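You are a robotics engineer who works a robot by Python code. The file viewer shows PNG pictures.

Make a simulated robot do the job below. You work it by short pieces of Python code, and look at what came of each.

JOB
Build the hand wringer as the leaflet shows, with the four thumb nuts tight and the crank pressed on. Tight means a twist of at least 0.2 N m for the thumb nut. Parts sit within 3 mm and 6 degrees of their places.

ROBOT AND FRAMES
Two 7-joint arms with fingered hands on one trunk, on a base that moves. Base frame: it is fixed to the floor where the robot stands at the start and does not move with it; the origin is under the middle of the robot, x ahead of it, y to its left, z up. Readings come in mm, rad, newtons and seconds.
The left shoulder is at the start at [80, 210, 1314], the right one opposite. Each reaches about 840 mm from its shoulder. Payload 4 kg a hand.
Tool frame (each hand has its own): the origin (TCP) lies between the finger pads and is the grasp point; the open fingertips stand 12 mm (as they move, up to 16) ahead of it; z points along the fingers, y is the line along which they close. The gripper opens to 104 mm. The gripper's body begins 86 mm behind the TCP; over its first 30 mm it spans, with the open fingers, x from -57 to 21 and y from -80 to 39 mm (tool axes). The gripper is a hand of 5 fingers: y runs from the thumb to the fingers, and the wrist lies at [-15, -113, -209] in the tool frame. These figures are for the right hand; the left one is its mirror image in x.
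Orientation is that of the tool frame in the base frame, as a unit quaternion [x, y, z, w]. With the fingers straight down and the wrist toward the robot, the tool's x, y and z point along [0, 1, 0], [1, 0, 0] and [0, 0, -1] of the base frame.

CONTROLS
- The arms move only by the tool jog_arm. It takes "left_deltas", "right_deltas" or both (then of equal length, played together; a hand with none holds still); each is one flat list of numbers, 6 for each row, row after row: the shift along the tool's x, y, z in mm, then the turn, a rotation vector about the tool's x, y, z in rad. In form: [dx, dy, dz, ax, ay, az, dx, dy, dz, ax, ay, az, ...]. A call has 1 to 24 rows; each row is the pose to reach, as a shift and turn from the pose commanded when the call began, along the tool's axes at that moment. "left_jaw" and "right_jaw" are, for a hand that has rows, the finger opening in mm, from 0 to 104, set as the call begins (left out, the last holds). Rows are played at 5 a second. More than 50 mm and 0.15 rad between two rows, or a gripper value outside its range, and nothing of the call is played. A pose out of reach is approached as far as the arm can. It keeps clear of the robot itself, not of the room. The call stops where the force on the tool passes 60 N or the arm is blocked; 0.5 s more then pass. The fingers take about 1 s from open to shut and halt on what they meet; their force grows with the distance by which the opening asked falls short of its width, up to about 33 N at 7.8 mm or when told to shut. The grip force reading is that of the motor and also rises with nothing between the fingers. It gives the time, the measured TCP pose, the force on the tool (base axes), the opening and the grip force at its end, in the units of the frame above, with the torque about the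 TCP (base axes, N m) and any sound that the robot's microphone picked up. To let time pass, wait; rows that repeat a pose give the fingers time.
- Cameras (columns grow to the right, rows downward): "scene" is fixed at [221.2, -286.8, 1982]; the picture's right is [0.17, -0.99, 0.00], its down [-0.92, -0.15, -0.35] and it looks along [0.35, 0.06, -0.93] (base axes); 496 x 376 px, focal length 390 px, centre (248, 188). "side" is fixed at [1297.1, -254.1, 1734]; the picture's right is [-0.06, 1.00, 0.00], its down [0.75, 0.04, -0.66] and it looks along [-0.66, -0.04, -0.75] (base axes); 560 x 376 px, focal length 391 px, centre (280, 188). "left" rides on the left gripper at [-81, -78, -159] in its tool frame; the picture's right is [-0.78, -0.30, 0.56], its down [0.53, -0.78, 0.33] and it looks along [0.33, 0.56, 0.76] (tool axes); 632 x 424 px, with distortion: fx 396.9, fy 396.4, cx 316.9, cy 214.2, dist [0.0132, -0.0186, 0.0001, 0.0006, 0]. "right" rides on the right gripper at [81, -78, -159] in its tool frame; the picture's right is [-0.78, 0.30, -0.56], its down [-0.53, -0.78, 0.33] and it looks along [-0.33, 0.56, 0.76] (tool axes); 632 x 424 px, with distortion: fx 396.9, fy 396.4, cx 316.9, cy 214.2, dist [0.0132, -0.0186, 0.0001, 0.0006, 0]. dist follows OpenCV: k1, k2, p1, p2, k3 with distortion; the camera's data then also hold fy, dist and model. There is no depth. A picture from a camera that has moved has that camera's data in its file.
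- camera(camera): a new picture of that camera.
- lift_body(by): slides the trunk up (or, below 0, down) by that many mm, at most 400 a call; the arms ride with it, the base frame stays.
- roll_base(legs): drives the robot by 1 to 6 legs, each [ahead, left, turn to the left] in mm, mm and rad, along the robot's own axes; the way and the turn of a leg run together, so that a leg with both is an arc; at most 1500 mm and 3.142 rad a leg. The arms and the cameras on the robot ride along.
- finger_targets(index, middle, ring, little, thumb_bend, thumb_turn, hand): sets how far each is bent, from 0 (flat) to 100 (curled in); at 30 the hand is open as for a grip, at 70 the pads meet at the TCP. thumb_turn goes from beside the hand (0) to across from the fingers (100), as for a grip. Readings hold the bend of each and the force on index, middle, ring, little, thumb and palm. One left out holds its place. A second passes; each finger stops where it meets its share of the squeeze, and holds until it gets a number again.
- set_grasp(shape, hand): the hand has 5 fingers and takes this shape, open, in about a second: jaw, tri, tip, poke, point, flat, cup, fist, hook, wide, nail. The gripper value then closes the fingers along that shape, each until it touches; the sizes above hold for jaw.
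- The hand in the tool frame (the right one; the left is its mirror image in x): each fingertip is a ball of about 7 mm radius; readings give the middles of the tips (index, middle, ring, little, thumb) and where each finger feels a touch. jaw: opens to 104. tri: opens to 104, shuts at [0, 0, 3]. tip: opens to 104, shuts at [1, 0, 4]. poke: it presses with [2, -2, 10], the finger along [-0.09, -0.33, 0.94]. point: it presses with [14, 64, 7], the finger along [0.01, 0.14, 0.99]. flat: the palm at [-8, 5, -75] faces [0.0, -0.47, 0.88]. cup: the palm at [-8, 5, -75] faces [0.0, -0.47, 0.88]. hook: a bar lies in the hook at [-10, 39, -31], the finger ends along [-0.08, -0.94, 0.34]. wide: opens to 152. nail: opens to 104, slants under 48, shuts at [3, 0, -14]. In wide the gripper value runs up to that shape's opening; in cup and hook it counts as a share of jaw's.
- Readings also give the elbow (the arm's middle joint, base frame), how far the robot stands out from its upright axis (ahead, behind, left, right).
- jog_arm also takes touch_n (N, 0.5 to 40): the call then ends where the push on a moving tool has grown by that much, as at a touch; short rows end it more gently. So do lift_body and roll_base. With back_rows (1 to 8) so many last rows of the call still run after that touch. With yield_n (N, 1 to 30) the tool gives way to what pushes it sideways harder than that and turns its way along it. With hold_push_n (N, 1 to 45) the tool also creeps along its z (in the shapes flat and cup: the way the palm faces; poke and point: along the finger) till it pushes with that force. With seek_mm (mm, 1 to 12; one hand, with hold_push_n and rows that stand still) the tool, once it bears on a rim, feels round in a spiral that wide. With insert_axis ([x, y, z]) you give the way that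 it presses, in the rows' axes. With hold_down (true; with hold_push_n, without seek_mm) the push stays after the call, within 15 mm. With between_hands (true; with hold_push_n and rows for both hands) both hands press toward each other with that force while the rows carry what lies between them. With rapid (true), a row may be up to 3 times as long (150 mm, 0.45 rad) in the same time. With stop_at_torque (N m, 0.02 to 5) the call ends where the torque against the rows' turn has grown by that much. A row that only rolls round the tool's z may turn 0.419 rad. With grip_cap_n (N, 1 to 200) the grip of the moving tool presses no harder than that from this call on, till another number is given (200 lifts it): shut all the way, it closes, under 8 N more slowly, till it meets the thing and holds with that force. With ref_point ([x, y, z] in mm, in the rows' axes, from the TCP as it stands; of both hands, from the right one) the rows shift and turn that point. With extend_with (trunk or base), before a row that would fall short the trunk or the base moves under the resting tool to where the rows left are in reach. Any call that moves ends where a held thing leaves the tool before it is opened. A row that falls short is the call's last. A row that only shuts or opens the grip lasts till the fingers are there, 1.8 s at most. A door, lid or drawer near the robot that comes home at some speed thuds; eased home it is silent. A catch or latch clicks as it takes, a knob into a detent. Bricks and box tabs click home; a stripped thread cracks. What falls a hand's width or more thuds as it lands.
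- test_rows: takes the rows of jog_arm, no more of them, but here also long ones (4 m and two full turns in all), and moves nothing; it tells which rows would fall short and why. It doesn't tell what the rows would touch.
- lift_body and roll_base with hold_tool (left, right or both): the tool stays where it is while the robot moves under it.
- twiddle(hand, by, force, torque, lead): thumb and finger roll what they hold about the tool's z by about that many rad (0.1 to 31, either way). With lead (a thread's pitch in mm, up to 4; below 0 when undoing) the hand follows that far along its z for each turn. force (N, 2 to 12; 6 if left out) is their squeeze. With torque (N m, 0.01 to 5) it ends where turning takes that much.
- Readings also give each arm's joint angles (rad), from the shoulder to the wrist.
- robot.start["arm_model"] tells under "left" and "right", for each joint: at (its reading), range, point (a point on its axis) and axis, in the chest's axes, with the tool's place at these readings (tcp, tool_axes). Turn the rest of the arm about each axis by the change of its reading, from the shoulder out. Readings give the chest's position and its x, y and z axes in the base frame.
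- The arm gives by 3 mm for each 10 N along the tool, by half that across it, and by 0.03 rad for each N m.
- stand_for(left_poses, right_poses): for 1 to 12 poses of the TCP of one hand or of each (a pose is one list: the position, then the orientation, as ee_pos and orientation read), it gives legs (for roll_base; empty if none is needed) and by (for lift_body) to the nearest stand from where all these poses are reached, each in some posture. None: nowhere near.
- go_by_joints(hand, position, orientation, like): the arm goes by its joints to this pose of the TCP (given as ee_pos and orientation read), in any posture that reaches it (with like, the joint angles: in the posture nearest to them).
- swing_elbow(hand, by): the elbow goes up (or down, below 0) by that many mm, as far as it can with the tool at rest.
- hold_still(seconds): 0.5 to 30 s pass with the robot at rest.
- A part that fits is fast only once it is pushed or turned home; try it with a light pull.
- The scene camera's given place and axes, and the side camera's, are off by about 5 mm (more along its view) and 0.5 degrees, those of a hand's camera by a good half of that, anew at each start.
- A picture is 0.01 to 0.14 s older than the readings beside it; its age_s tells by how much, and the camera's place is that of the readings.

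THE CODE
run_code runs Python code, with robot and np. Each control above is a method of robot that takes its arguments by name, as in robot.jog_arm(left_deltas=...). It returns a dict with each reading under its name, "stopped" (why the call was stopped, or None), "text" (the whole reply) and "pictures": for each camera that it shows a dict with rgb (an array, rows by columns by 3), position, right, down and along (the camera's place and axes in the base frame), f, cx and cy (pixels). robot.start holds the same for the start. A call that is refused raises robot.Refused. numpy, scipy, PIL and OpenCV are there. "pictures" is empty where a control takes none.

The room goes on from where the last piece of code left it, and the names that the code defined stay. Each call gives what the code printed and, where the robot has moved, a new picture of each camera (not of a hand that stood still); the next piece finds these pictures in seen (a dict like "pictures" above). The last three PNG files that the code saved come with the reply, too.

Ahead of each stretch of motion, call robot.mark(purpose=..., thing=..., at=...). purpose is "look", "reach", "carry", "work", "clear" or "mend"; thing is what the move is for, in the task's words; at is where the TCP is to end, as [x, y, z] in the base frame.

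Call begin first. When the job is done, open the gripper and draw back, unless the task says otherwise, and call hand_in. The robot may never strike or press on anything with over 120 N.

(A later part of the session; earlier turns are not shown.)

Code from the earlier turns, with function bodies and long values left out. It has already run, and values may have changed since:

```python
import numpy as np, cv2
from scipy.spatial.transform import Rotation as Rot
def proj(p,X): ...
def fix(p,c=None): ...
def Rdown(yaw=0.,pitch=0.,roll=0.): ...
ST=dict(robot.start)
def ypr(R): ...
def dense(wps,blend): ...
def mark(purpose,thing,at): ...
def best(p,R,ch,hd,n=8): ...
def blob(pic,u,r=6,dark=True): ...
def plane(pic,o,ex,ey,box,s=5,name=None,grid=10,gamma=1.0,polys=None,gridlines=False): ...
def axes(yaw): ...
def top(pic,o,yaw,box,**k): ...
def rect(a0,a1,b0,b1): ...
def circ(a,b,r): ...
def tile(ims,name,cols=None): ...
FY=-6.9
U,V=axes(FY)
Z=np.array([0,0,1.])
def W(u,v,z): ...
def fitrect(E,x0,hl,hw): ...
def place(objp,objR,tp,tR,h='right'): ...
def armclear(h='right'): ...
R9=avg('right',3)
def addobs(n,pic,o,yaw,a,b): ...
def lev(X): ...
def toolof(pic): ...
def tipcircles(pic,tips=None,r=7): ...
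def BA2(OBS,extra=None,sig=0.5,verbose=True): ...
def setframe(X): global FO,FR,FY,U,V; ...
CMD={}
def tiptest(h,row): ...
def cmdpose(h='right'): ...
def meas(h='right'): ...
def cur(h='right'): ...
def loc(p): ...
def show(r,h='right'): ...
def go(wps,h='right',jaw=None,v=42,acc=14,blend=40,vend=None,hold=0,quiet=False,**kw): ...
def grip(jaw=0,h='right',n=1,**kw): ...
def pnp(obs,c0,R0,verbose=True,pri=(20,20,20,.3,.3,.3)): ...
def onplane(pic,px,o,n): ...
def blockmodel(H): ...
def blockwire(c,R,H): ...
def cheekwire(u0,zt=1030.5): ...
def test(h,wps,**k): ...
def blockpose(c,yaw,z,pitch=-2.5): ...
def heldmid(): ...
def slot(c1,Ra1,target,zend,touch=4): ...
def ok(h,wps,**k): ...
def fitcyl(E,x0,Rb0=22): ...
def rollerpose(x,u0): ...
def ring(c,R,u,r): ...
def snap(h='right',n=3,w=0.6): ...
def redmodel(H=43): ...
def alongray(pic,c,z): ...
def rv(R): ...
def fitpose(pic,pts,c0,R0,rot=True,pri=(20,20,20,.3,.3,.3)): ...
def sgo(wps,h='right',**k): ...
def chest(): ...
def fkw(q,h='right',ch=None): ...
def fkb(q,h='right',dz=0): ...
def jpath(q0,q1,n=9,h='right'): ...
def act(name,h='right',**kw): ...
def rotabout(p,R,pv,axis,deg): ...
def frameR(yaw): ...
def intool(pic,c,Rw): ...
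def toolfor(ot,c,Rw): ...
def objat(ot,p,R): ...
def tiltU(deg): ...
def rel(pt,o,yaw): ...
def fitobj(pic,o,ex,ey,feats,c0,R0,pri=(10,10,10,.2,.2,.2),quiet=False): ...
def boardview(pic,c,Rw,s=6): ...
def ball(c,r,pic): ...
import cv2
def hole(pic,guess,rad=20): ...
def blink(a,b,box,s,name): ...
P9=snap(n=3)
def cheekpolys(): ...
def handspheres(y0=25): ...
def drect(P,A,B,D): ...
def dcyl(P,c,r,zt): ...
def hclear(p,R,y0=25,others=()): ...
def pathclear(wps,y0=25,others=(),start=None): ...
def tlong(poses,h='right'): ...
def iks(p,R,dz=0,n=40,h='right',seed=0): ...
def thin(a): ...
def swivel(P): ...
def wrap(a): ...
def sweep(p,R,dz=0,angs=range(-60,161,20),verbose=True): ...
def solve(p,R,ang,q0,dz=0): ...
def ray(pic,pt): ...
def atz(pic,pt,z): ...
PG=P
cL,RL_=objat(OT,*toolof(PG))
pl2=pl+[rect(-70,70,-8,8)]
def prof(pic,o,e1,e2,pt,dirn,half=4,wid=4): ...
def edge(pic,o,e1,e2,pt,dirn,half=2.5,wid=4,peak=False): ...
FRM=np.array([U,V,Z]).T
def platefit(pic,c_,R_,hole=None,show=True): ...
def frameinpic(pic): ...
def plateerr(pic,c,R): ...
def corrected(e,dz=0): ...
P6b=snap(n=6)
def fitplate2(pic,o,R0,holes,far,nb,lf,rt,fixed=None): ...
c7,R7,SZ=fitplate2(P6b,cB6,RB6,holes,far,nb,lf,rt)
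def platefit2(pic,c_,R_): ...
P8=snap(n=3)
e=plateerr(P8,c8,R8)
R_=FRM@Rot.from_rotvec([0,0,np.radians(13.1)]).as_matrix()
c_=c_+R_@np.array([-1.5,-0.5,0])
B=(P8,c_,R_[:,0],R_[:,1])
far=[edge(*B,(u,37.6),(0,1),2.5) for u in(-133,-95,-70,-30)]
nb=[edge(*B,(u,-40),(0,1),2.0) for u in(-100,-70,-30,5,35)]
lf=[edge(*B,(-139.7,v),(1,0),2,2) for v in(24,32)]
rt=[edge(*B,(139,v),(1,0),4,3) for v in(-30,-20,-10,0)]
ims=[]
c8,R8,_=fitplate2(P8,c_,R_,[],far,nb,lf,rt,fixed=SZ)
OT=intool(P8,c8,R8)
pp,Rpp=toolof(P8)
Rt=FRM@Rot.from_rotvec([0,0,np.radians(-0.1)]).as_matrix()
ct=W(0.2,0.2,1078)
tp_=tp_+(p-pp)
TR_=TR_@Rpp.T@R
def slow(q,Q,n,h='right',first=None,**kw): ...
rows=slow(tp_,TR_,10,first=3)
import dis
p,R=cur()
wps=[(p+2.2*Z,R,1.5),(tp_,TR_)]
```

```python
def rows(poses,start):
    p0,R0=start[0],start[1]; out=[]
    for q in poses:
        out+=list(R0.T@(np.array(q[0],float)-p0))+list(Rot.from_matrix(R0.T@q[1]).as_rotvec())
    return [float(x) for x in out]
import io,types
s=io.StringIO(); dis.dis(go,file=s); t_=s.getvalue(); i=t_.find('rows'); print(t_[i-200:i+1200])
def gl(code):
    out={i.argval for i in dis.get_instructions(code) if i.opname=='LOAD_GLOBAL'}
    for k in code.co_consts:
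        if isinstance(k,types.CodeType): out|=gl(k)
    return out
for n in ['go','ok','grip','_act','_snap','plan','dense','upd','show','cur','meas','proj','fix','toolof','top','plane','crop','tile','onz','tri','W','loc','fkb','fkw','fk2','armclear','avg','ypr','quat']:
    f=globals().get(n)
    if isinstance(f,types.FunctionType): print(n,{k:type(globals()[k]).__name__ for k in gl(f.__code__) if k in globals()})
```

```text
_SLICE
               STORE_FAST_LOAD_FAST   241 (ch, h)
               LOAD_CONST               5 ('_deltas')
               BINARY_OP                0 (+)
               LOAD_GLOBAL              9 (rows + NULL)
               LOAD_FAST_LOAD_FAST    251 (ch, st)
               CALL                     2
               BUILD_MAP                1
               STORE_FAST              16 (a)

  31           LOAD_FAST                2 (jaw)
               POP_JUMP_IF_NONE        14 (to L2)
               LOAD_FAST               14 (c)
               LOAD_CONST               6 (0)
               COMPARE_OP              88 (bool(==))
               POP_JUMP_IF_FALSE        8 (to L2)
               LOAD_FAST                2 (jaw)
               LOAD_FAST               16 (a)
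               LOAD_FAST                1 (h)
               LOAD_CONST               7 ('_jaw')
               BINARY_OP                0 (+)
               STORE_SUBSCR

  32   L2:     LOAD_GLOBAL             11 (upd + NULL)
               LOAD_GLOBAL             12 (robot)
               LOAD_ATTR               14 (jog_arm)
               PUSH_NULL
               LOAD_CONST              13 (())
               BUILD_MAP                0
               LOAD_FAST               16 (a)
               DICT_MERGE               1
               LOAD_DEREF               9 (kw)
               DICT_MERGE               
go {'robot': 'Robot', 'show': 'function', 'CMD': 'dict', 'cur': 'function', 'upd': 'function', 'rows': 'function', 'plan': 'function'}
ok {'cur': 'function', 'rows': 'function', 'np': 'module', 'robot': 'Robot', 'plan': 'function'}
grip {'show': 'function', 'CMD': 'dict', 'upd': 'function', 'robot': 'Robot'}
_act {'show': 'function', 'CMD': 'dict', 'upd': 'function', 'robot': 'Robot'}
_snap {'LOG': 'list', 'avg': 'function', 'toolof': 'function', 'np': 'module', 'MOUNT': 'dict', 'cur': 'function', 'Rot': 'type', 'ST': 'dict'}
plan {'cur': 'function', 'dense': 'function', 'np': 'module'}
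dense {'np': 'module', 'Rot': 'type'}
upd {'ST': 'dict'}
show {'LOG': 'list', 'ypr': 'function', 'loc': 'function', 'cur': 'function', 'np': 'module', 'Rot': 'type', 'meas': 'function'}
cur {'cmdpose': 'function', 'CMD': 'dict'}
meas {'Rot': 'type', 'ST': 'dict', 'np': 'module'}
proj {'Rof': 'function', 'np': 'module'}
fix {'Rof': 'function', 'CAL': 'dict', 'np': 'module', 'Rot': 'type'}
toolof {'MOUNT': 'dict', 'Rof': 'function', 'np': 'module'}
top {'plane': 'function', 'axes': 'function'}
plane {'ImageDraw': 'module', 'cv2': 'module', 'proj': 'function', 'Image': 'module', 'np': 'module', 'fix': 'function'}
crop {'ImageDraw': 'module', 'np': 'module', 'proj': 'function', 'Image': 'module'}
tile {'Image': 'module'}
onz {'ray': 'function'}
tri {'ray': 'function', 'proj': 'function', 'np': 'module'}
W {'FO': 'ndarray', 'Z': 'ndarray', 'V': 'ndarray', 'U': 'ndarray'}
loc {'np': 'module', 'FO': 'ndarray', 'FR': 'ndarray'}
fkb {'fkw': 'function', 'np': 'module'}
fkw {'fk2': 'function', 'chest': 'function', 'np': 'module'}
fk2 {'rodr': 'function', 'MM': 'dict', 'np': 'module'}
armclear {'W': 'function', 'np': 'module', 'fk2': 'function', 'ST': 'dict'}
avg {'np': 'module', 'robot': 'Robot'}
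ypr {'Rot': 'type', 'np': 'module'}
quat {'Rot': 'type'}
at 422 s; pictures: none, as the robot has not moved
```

```python
p,R=cur()
wps=[(p+2.2*Z,R,1.5),(tp_,TR_)]
print(ok('right',wps,v=10,acc=3))
r=sgo(wps,v=10,acc=3)
P9=snap(n=3)
blink(P8,P9,(0,40,480,424),2.2,'c.png')
c9,R9=platefit2(P9,*objat(OT,*toolof(P9)))
e=plateerr(P9,c9,R9); print(e,frameinpic(P9))
plane(P9,c9,R9[:,0],R9[:,1],(-150,150,-60,60),s=4.4,gamma=0.6,grid=10,polys=pl2,name='b.png')
print(ST['right_fingertips'])
```

```text
(10, 'every row is in reach')
t 424.6 | cmd [ 522.76 -518.97 1096.81] loc [  -1.74   -0.25 1096.81] ypr [-16.9  -2.8  -4.3] read-cmd [-0.46 -0.63  1.39] [-0.19  0.05  0.19] 
    F [-0.1, -0.2, -8.7] T [0.0, 0.01, -0.01] w 11.9 ff [14.5, 11.5, 0.1, 0.1, 26.3, 0.0] elbow [319.0, -243.5, 1139.0]
    pic-cmd [ 0.43 -0.59  2.13] [-0.05 -0.16  0.33]
res [ 1.6 -2.  -0.7  1.3 -0.6  0.2 -0.   0.1  0.1 -1.6  1.4  0.4  0.7 -1.1 -2.5  2.8  0.   0.   0.   1.9  0.1] size [ 38.  140.   10.5]
[  -0.11   -2.77 1076.85] [ 6.43  0.2  -0.45]
[[-124.9, 27.2, 1070.0], [-125.4, -28.5, 1063.8], [125.1, 25.3, 1069.1], [124.6, -30.4, 1062.8]]
[-2.49  3.13  0.11] (np.float64(-2.5999999999999996), np.float64(0.3688555347092084), np.float64(-0.34611160408872443))
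[[8.6, 16.7, 4.9], [-10.0, 13.5, 1.7], [-25.4, -3.9, -64.7], [-36.3, -5.8, -70.5], [3.9, -11.7, 2.9]]
at 425 s; pictures: scene, right, side, c.png, b.png
```

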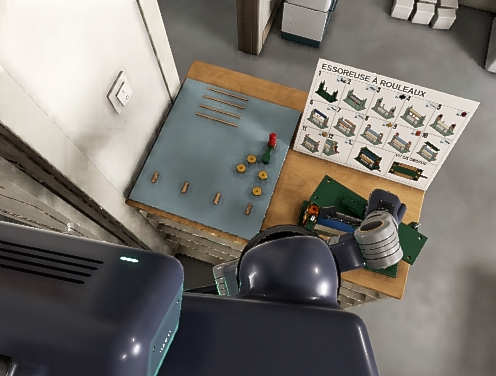

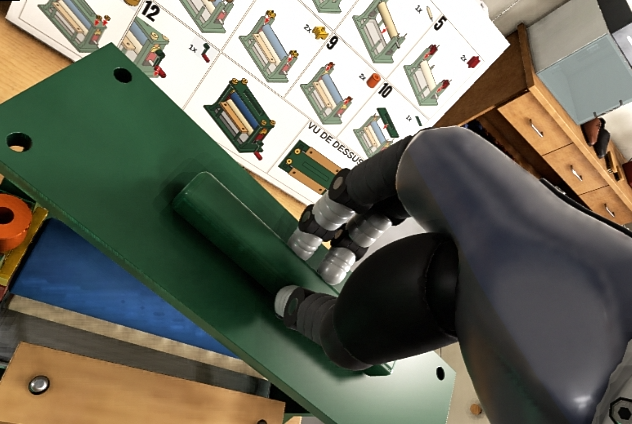

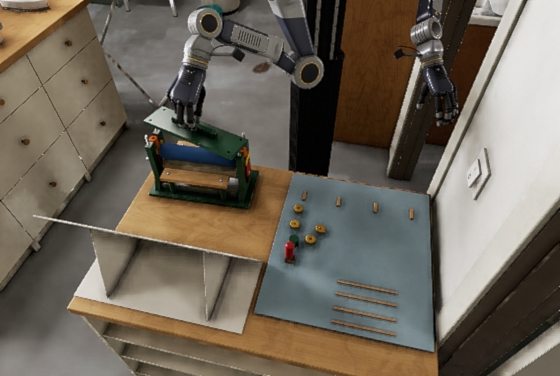

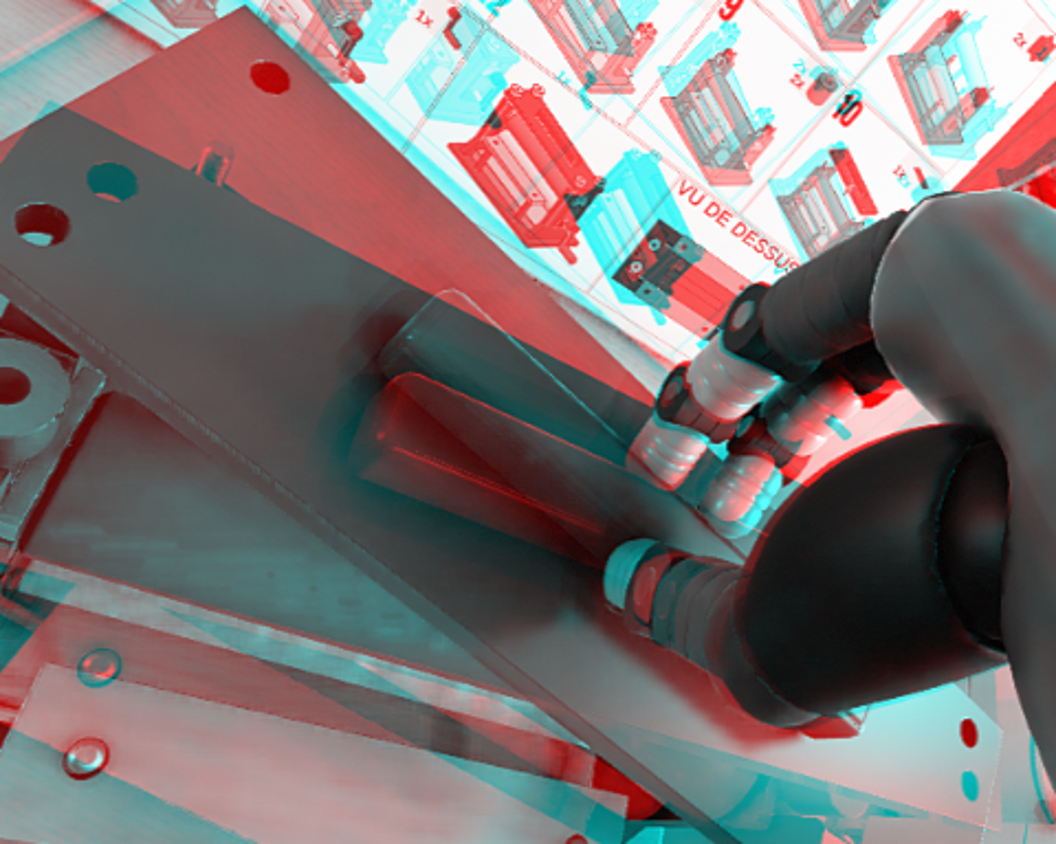

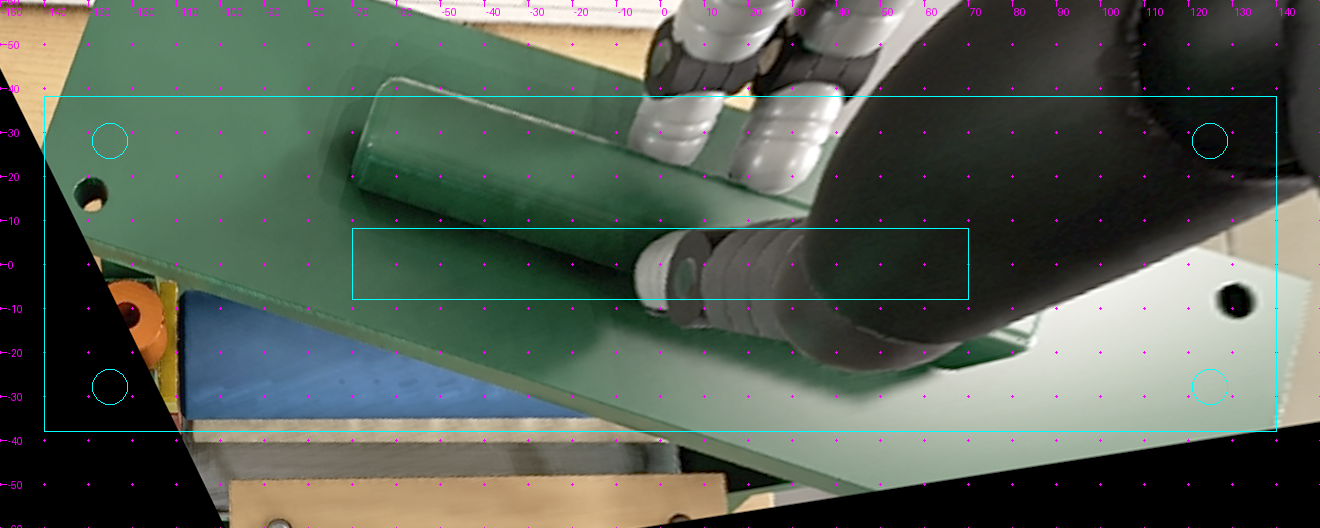

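```python
R_=FRM@Rot.from_rotvec([0,0,np.radians(-18)]).as_matrix(); c_=W(0,0,1078)
plane(P9,c_,R_[:,0],R_[:,1],(-150,150,-60,60),s=4.4,gamma=0.6,grid=10,polys=pl2,name='b.png')
ims=[]
for bx,h_ in (((-137,-113,16,40),(-125,28)),((-137,-113,-40,-16),(-125,-28)),((113,137,16,40),(125,28))):
    ims.append(plane(P9,c_,R_[:,0],R_[:,1],bx,s=18,gamma=0.6,grid=2,polys=[circ(*h_,4)]))
tile(ims,'a.png')
cKeep,RKeep=c_,R_
```

```text
at 425 s; pictures: b.png, a.png
```

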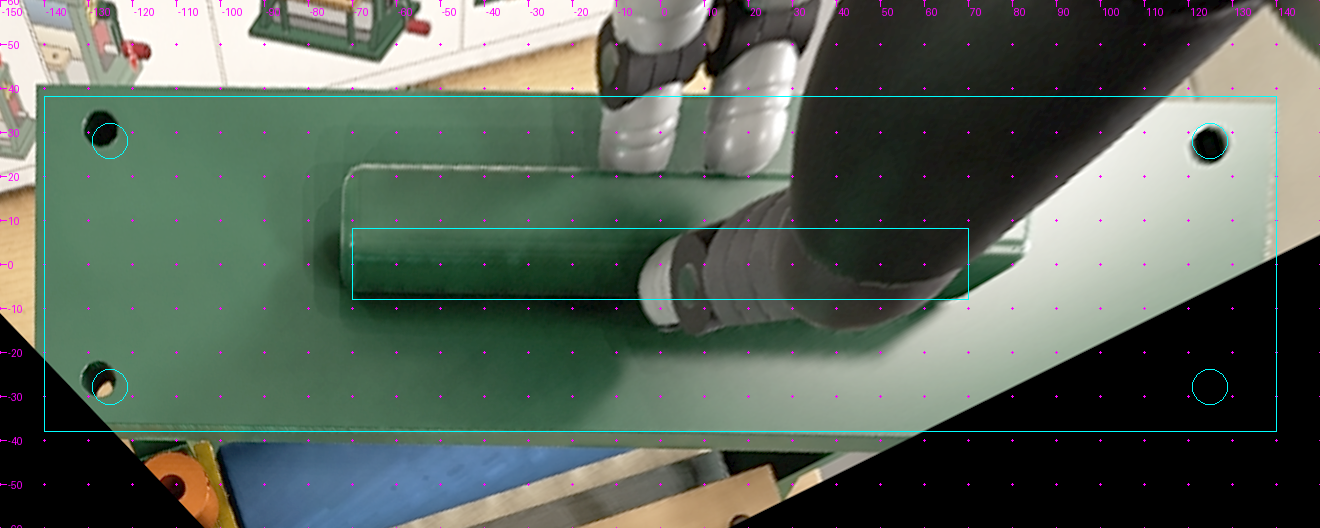

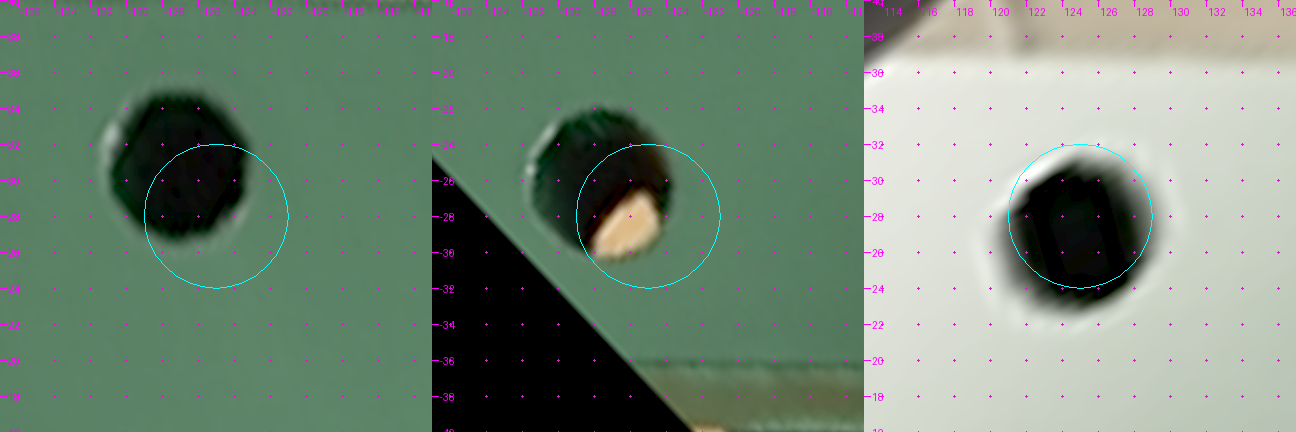

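```python
B=(P9,cKeep,RKeep[:,0],RKeep[:,1])
far=[edge(*B,(u,40.7-(u+135)*0.0145),(0,1),1.5) for u in(-133,-95,-70,-30,130)]
nb=[edge(*B,(u,-39.9-(u+110)*0.016),(0,1),1.3) for u in(-85,-60,-30,5,35)]
lf=[edge(*B,(-142,v),(1,0),2,2) for v in(-10,10,30)]
rt=[edge(*B,(139,v),(1,0),3,3) for v in(10,20,30)]
holes=[((-127.1,30.8),(-125,28)),((-127.6,-26.2),(-125,-28)),((124.7,27.1),(125,28))]
c9,R9,_=fitplate2(P9,cKeep,RKeep,holes,far,nb,lf,rt,fixed=SZ)
o9=intool(P9,c9,R9); print(o9[0],np.degrees(Rot.from_matrix(OT[1].T@o9[1]).as_rotvec()))
o7=intool(P6b,c7,R7); print(o7[0],np.degrees(Rot.from_matrix(o7[1].T@o9[1]).as_rotvec()))
R0_=np.array([[0,-1,0],[-1,0,0],[0,0,-1.]]); 
for o in (intool(PG,cL,RL_),o7,OT,o9): print(o[0],np.degrees(Rot.from_matrix(intool(PG,cL,RL_)[1].T@o[1]).as_rotvec()))
```

```text
res [ 0.3  0.1  0.1  0.2  0.4  0.4 -0.1 -0.1 -0.1 -0.1 -0.2 -0.  -0.  -0.  -0.1 -0.3 -0.2 -0.2 -0.2 -0.9  0.2  0.1  0.   0.   0.   0.5 -0.1] size [ 38.  140.   10.5]
[  -2.32    0.69 1078.29] [  1.67  -0.31 -18.91]
[[-111.4, 68.0, 1068.6], [-129.5, 15.0, 1066.9], [125.1, -13.1, 1068.7], [107.0, -66.0, 1067.0]]
[ 2.49 -0.52 19.67] [  1.49  -0.18 -18.98]
[-0.41  0.1  19.42] [-0.13  0.61 -4.91]
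[-0.96  0.31 13.18] [0. 0. 0.]
[-0.41  0.1  19.42] [-1.2   3.43 -4.08]
[-0.18 -0.43 19.72] [-2.25  4.48 10.03]
[ 2.49 -0.52 19.67] [-1.46  4.   -8.99]
at 425 s; pictures: none, as the robot has not moved
```

```python
OT=o9
p,R=cur()
mark('mend','top plate',p-7.5*Z)
r=sgo([(p-7.5*Z,R)],v=2.5,acc=1.5,hold=2)
print(ST['right_mean force'],ST['right_fingertips'])
P10=snap(n=3)
blink(P9,P10,(0,20,480,424),2.2,'c.png')
```

```text
t 425.9 | cmd [ 522.76 -518.97 1089.31] loc [  -1.74   -0.25 1089.31] ypr [-16.9  -2.8  -4.3] read-cmd [0.64 0.47 2.79] [-0.21 -0.11  0.2 ] 
    F [1.2, 0.4, 0.0] T [0.0, -0.02, -0.05] w 11.9 ff [15.5, 12.5, 0.0, 0.1, 27.4, 0.0] elbow [321.1, -239.7, 1143.6]
[0.3, -0.08, -0.88] [[9.8, 15.3, 3.7], [-10.7, 14.7, 2.8], [-25.4, -3.9, -64.7], [-36.3, -5.8, -70.5], [1.7, -11.8, 3.4]]
    pic-cmd [0.95 1.17 4.18] [-0.12 -0.19  0.25]
at 426 s; pictures: scene, right, side, c.png
```

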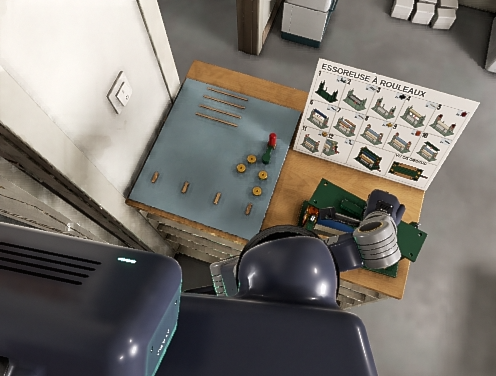

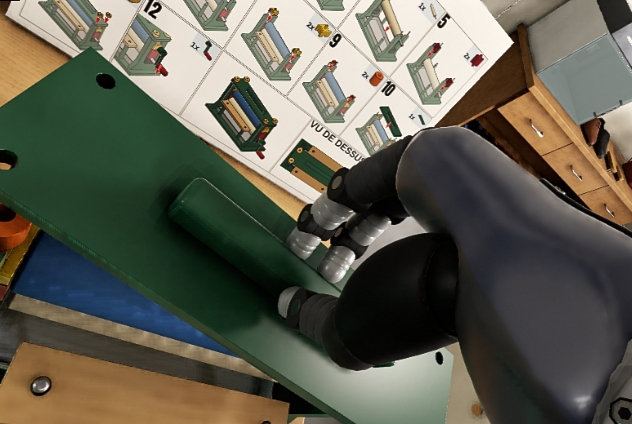

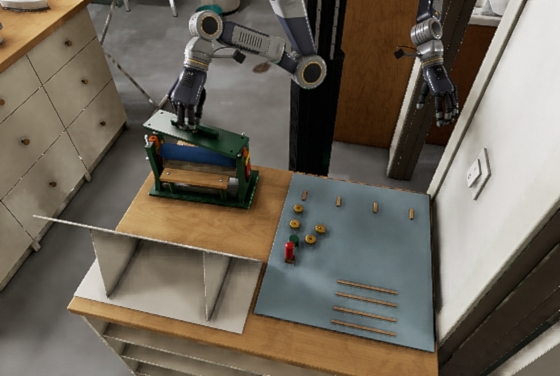

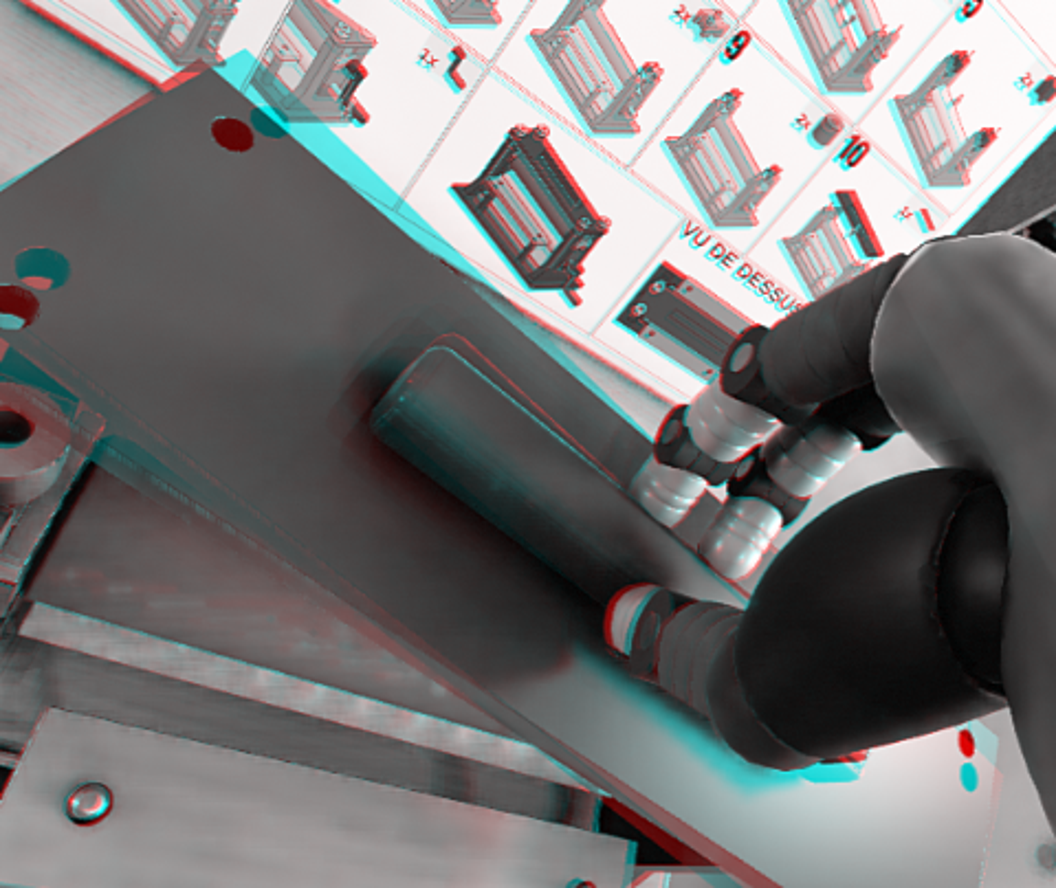

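```python
def holefit(pic,c_,R_,h_,rad=9):
    "centre of a dark hole near h_ on the plate's plane"
    pf=fix(pic); s=np.arange(-rad,rad+.01,.2); X,Y=np.meshgrid(s+h_[0],s+h_[1])
    Pw=c_+X[...,None]*R_[:,0]+Y[...,None]*R_[:,1]
    px=proj(pf,Pw.reshape(-1,3)).reshape(*X.shape,2).astype('float32')
    im=cv2.remap(pic['rgb'].astype('float32'),px[...,0],px[...,1],cv2.INTER_CUBIC)
    bg=np.median(im.reshape(-1,3),0); m=np.linalg.norm(im-bg,axis=2)>0.45*np.linalg.norm(bg)
    from scipy import ndimage as ni
    m=ni.binary_fill_holes(ni.binary_closing(m,iterations=2)); lab,n=ni.label(m)
    k=1+np.argmax(ni.sum(m,lab,range(1,n+1))); m=lab==k
    return (X[m].mean(),Y[m].mean()),2*np.sqrt(m.sum()*.04/np.pi)
R_=FRM@Rot.from_rotvec([0,0,np.radians(-15.5)]).as_matrix(); c_=W(-2,0,1073)
plane(P10,c_,R_[:,0],R_[:,1],(-150,150,-60,60),s=4.4,gamma=0.6,grid=10,polys=pl2,name='b.png')
hs=[(holefit(P10,c_,R_,h_),h_) for h_ in((-125,28),(125,28))]; print(hs)
B=(P10,c_,R_[:,0],R_[:,1])
hl_,hr_=hs[0][0][0],hs[1][0][0]
ln=lambda u: hl_[1]+(hr_[1]-hl_[1])*(u-hl_[0])/(hr_[0]-hl_[0])
far=[edge(*B,(u,ln(u)+9.8),(0,1),1.5) for u in(-133,-95,-70,-30,130)]
nb=[edge(*B,(u,ln(u)-68.6),(0,1),1.5) for u in(-85,-60,-30,5,35)]
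lf=[edge(*B,(hl_[0]-14.7,v),(1,0),2,2) for v in(0,15,30)]
rt=[edge(*B,(hr_[0]+14.7,v),(1,0),3,3) for v in(10,20,30)]
c10,R10,_=fitplate2(P10,c_,R_,[(x[0][0],x[1]) for x in hs],far,nb,lf,rt,fixed=SZ)
o10=intool(P10,c10,R10); print(o10[0],np.degrees(Rot.from_matrix(intool(PG,cL,RL_)[1].T@o10[1]).as_rotvec()))
print([ (R10.T@(W(u,v,1061)-c10)).round(1) for u in(-125,125) for v in(-28,28)])
```

```text
[(((np.float64(-126.9770542635659), np.float64(26.85286821705424)), np.float64(8.105501866530807)), (-125, 28)), (((np.float64(121.4994560994561), np.float64(29.836208236208194)), np.float64(8.096071378327034)), (125, 28))]
res [ 0.   0.1  0.   0.2 -0.1 -0.  -0.   0.  -0.1  0.   0.1 -0.  -0.1 -0.2  0.  -0.   0.   0.2 -0.3 -0.   0.   0.   0.   0.   0.1] size [ 38.  140.   10.5]
[  -3.16    0.88 1072.6 ] [  0.12   0.44 -14.49]
[[-117.2, 59.3, 1063.1], [-131.3, 5.1, 1063.0], [124.8, -3.3, 1061.2], [110.8, -57.5, 1061.1]]
[ 2.21 -0.46 19.11] [-2.91  4.75 -4.49]
[array([-110.6,  -58.5,  -12.4]), array([-124.7,   -4.2,  -12.6]), array([131.4,   4.1, -10.6]), array([117.4,  58.3, -10.8])]
at 426 s; pictures: b.png
```

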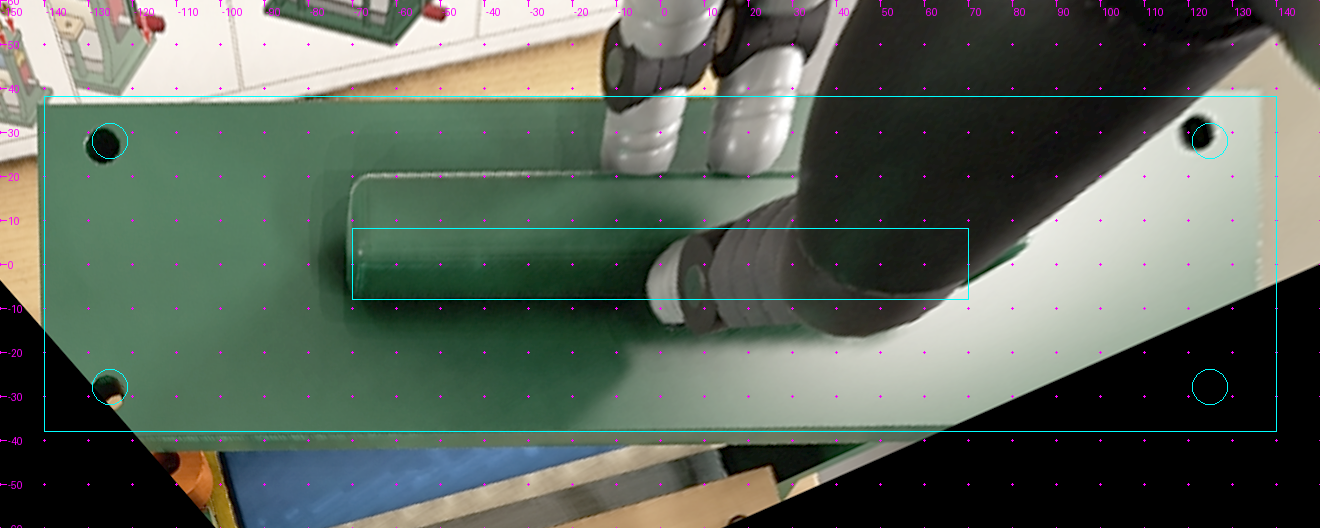

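```python
p,R=cur()
Rq=Rdown(FY-14.5)
q=c10+Rq@np.array([0.3,0.8,0])+13.3*Z-np.array([0.5,0.7,1.6])
print(loc(q),loc(p))
r=grip(22)
r=sgo([(q,Rq)],v=6,acc=3,touch_n=5)
P11=snap(n=3)
blink(P10,P11,(0,20,480,424),2.2,'c.png')
plane(P11,c10,R10[:,0],R10[:,1],(-150,150,-60,60),s=4.4,gamma=0.6,grid=10,polys=pl2,name='b.png')
print(loc(toolof(P11)[0]),ST['right_fingertips'])
```

```text
[  -2.49    1.31 1084.3 ] [  -1.74   -0.25 1089.31]
t 428.8 | cmd [ 522.76 -518.97 1089.31] loc [  -1.74   -0.25 1089.31] ypr [-16.9  -2.8  -4.3] read-cmd [ 0.44 -0.23  2.19] [-0.28 -0.01  0.36] 
    F [-1.0, 0.1, 0.4] T [0.0, 0.0, 0.0] w 22.1 ff [0.1, 0.0, 0.0, 0.0, 0.1, 0.1] elbow [322.7, -239.7, 1142.6]
    tips [[9.4, 19.0, 3.9], [-9.0, 18.2, 3.9], [-24.5, -6.8, -56.5], [-35.6, -8.3, -62.6], [0.0, -19.3, 2.9]] [61.0, 62.0, 96.0, 97.0, 61.0, 100.0]
t 430.7 | cmd [ 524.4 -518.4 1084.3] loc [  -2.49    1.31 1084.3 ] ypr [-21.2   0.    0. ] read-cmd [-1.1 -0.5 -0.9] [-0.19  0.28 -0.03] 
    F [-0.7, 0.1, 0.8] T [0.0, 0.02, -0.02] w 21.6 ff [0.0, 0.1, 0.0, 0.1, 0.0, 0.0] elbow [315.3, -253.7, 1137.1]
    pic-cmd [ 0.12 -1.07  0.94] [-0.06  0.13 -0.11]
[  -1.87    1.46 1084.87] [[9.4, 19.0, 3.9], [-7.3, 18.5, 4.2], [-25.5, -7.2, -55.0], [-35.8, -8.1, -62.8], [0.0, -19.3, 2.9]]
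at 431 s; pictures: scene, right, side, c.png, b.png
```

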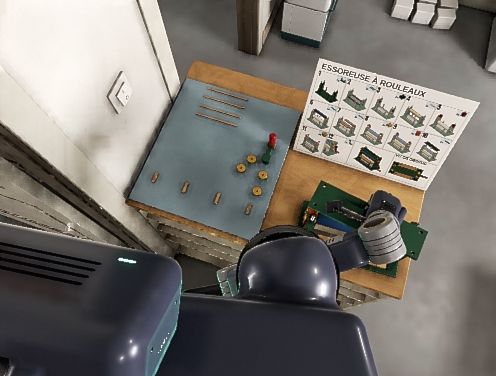

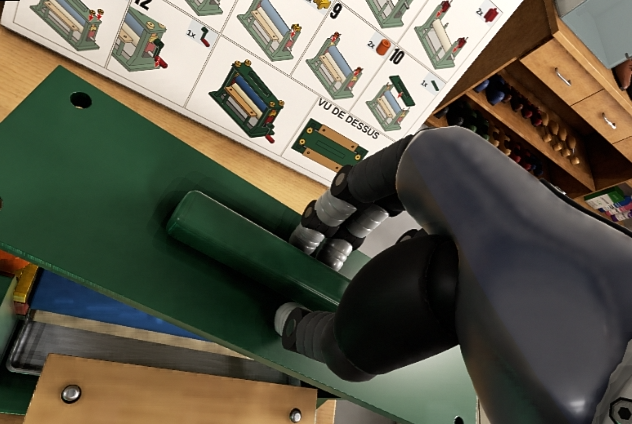

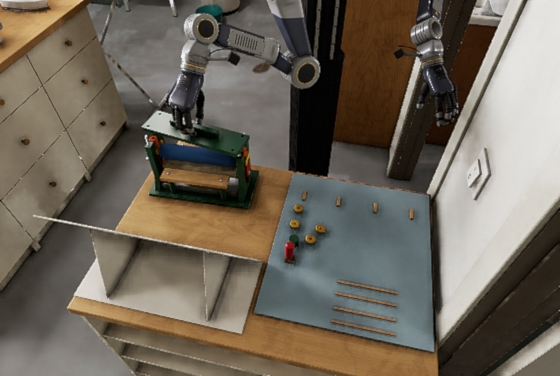

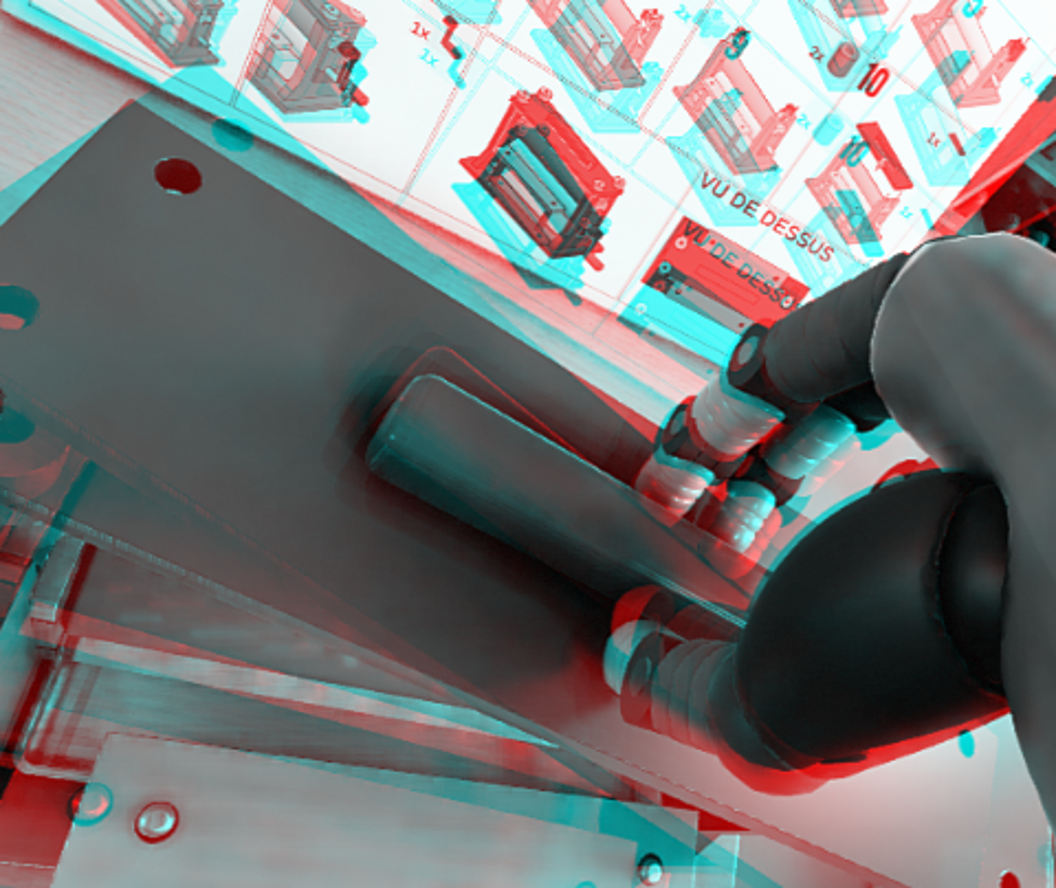

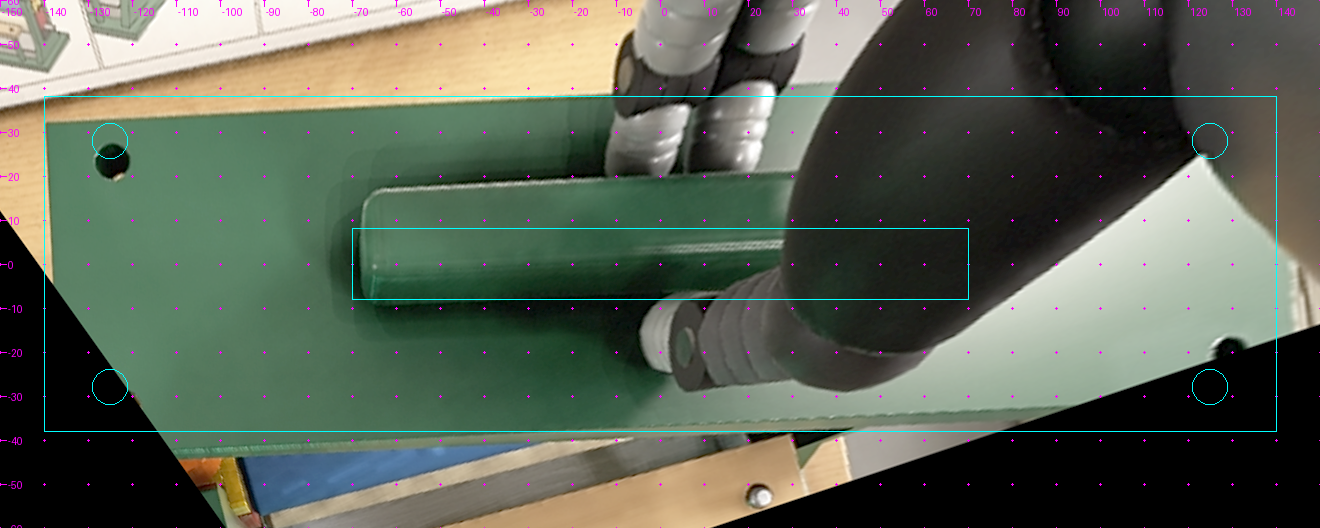

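```python
def autofit(pic,c_,R_,hl=((-125,28),)):
    hs=[(holefit(pic,c_,R_,h_)[0],h_) for h_ in hl]
    B=(pic,c_,R_[:,0],R_[:,1]); h0=np.array(hs[0][0])
    f0=edge(*B,(-105,h0[1]+9.8),(0,1),2)[1]; f1=edge(*B,(-70,f0),(0,1),2.5)[1]; k=(f1-f0)/35
    far=[edge(*B,(u,f0+k*(u+105)),(0,1),1.5) for u in(-135,-105,-70,-30)]
    sl=np.polyfit([x[0] for x in far],[x[1] for x in far],1)
    nb=[edge(*B,(u,np.polyval(sl,u)-78.6),(0,1),1.4) for u in(-90,-60,-20,20,50)]
    lf=[edge(*B,(h0[0]-14.7-sl[0]*(v-28),v),(1,0),1.5,2) for v in(8,18,30)]
    rt=[edge(*B,(h0[0]+264.7,v),(1,0),5,3) for v in(-8,0,8)]
    return fitplate2(pic,c_,R_,hs,far,nb,lf,rt,fixed=SZ)[:2]
r=grip(0,grip_cap_n=20,n=2)
P12=snap(n=3)
c12,R12=autofit(P12,c10+2*U,FRM@Rot.from_rotvec([0,0,np.radians(-12.3)]).as_matrix())
OT=intool(P12,c12,R12); print(OT[0])
plane(P12,c12,R12[:,0],R12[:,1],(-150,150,-60,60),s=4.4,gamma=0.6,grid=10,polys=pl2,name='b.png')
```

```text
t 432.1 | cmd [ 524.4 -518.4 1084.3] loc [  -2.49    1.31 1084.3 ] ypr [-21.2   0.    0. ] read-cmd [ 0.3 -0.6 -0.3] [-0.22  0.12 -0.03] 
    F [1.9, -0.8, 0.8] T [-0.05, 0.0, 0.02] w 12.2 ff [9.5, 9.6, 0.0, 0.0, 17.8, 0.0] elbow [314.6, -253.8, 1135.7]
    tips [[8.4, 12.6, 3.8], [-7.7, 14.0, 4.3], [-25.2, -7.1, -61.9], [-35.7, -7.9, -68.3], [0.0, -14.3, 3.0]] [65.0, 65.0, 100.0, 100.0, 65.0, 100.0]
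    pic-cmd [0.45 0.3  0.71] [-0.1  -0.   -0.02]
res [ 0.4  0.3 -0.  -0.  -0.  -0.1 -0.4 -0.2 -0.1  0.1  0.3 -0.2 -0.1 -0.1  1.  -3.9  2.8  0.   0.   0.   1.  -0.3] size [ 38.  140.   10.5]
[  -3.36    0.84 1072.1 ] [  3.27  -0.92 -12.18]
[[-119.4, 55.2, 1062.0], [-131.2, 0.5, 1058.8], [124.9, 2.3, 1064.5], [113.2, -52.3, 1061.2]]
[ 0.46 -0.86 12.63]
at 432 s; pictures: scene, right, side, b.png
```

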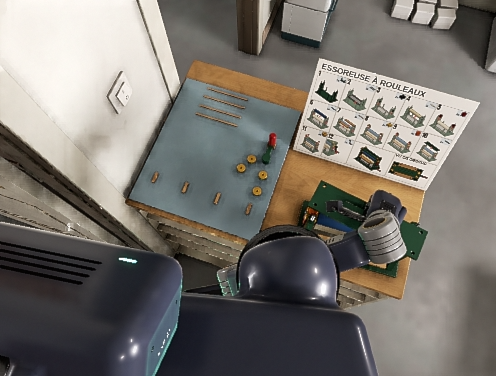

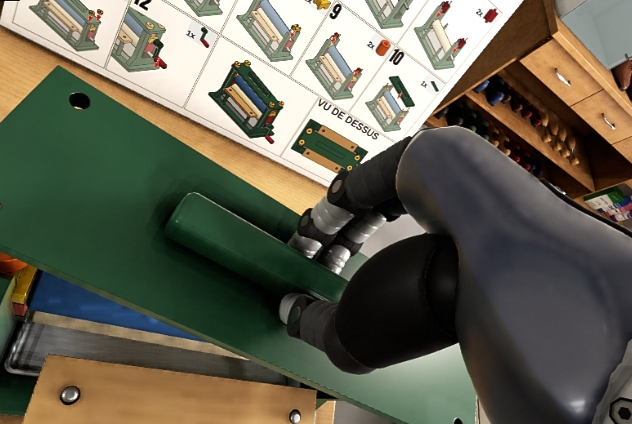

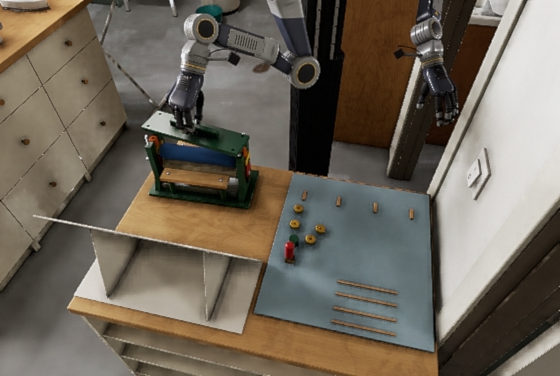

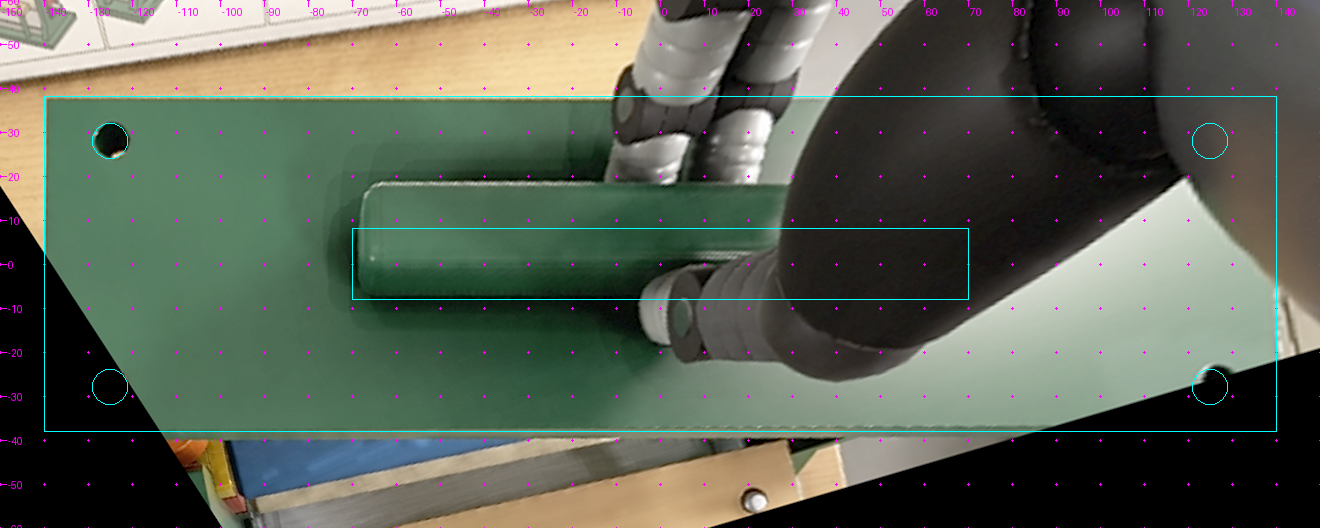

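```python
R12=FRM@Rot.from_rotvec([0,0,np.radians(-12.1)]).as_matrix(); c12=W(-2.8,0.7,1072.3)
OT=intool(P12,c12,R12)
p,R=cur(); pp,Rpp=toolof(P12)
Rt=FRM@Rot.from_rotvec([0,0,np.radians(-0.15)]).as_matrix()
tp_,TR_=toolfor(OT,W(-0.2,-0.2,1072.3+6),Rt); tp_=tp_+(p-pp); TR_=TR_@Rpp.T@R
print(loc(tp_),ypr(TR_))
mark('carry','top plate',tp_-37*Z)
r=sgo([(p+6*Z,R,1.5),(tp_,TR_)],v=8,acc=2)
P13=snap(n=3)
blink(P12,P13,(0,20,480,424),2.2,'c.png')
c13,R13=autofit(P13,*objat(OT,*toolof(P13)))
print(plateerr(P13,c13,R13),frameinpic(P13),intool(P13,c13,R13)[0])
plane(P13,c13,R13[:,0],R13[:,1],(-150,150,-60,60),s=4.4,gamma=0.6,grid=10,polys=pl2,name='b.png')
print(ST['right_fingertips'])
```

```text
[  -0.07    0.41 1090.3 ] [-9.2 -0.   0. ]
t 434.7 | cmd [ 523.22 -520.7  1090.3 ] loc [  -0.07    0.41 1090.3 ] ypr [-9.2  0.   0. ] read-cmd [ 0.68 -2.7  -1.3 ] [-0.   -0.   -0.04] 
    F [-0.1, 0.0, -7.5] T [-0.02, 0.01, 0.02] w 12.1 ff [8.8, 8.0, 0.0, 0.0, 16.9, 0.0] elbow [286.8, -299.4, 1129.8]
    pic-cmd [ 0.39 -1.49 -1.84] [ 0.09 -0.07  0.04]
res [-0.2 -0.7  0.2  0.4  0.6  0.9  1.4 -1.1 -0.8 -0.3 -0.1  0.7  0.3 -0.2  4.3 -3.4 -1.3  0.   0.   0.  -1.5  0.6] size [ 38.  140.   10.5]
[   0.87   -0.35 1079.76] [-5.06  2.09 -0.34]
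[[-124.3, 27.6, 1071.4], [-124.5, -28.2, 1076.3], [125.5, 25.7, 1062.3], [125.3, -30.1, 1067.3]]
[-1.77 -0.35  0.22] (np.float64(-0.8999999999999977), np.float64(-0.6956848030018641), np.float64(-0.12466825362540793)) [-0.14 -1.1   9.43]
[[8.4, 12.6, 3.8], [-7.7, 14.0, 4.3], [-24.8, -5.2, -65.8], [-36.9, -5.7, -70.1], [0.0, -14.3, 3.0]]
at 435 s; pictures: scene, right, side, c.png, b.png
```

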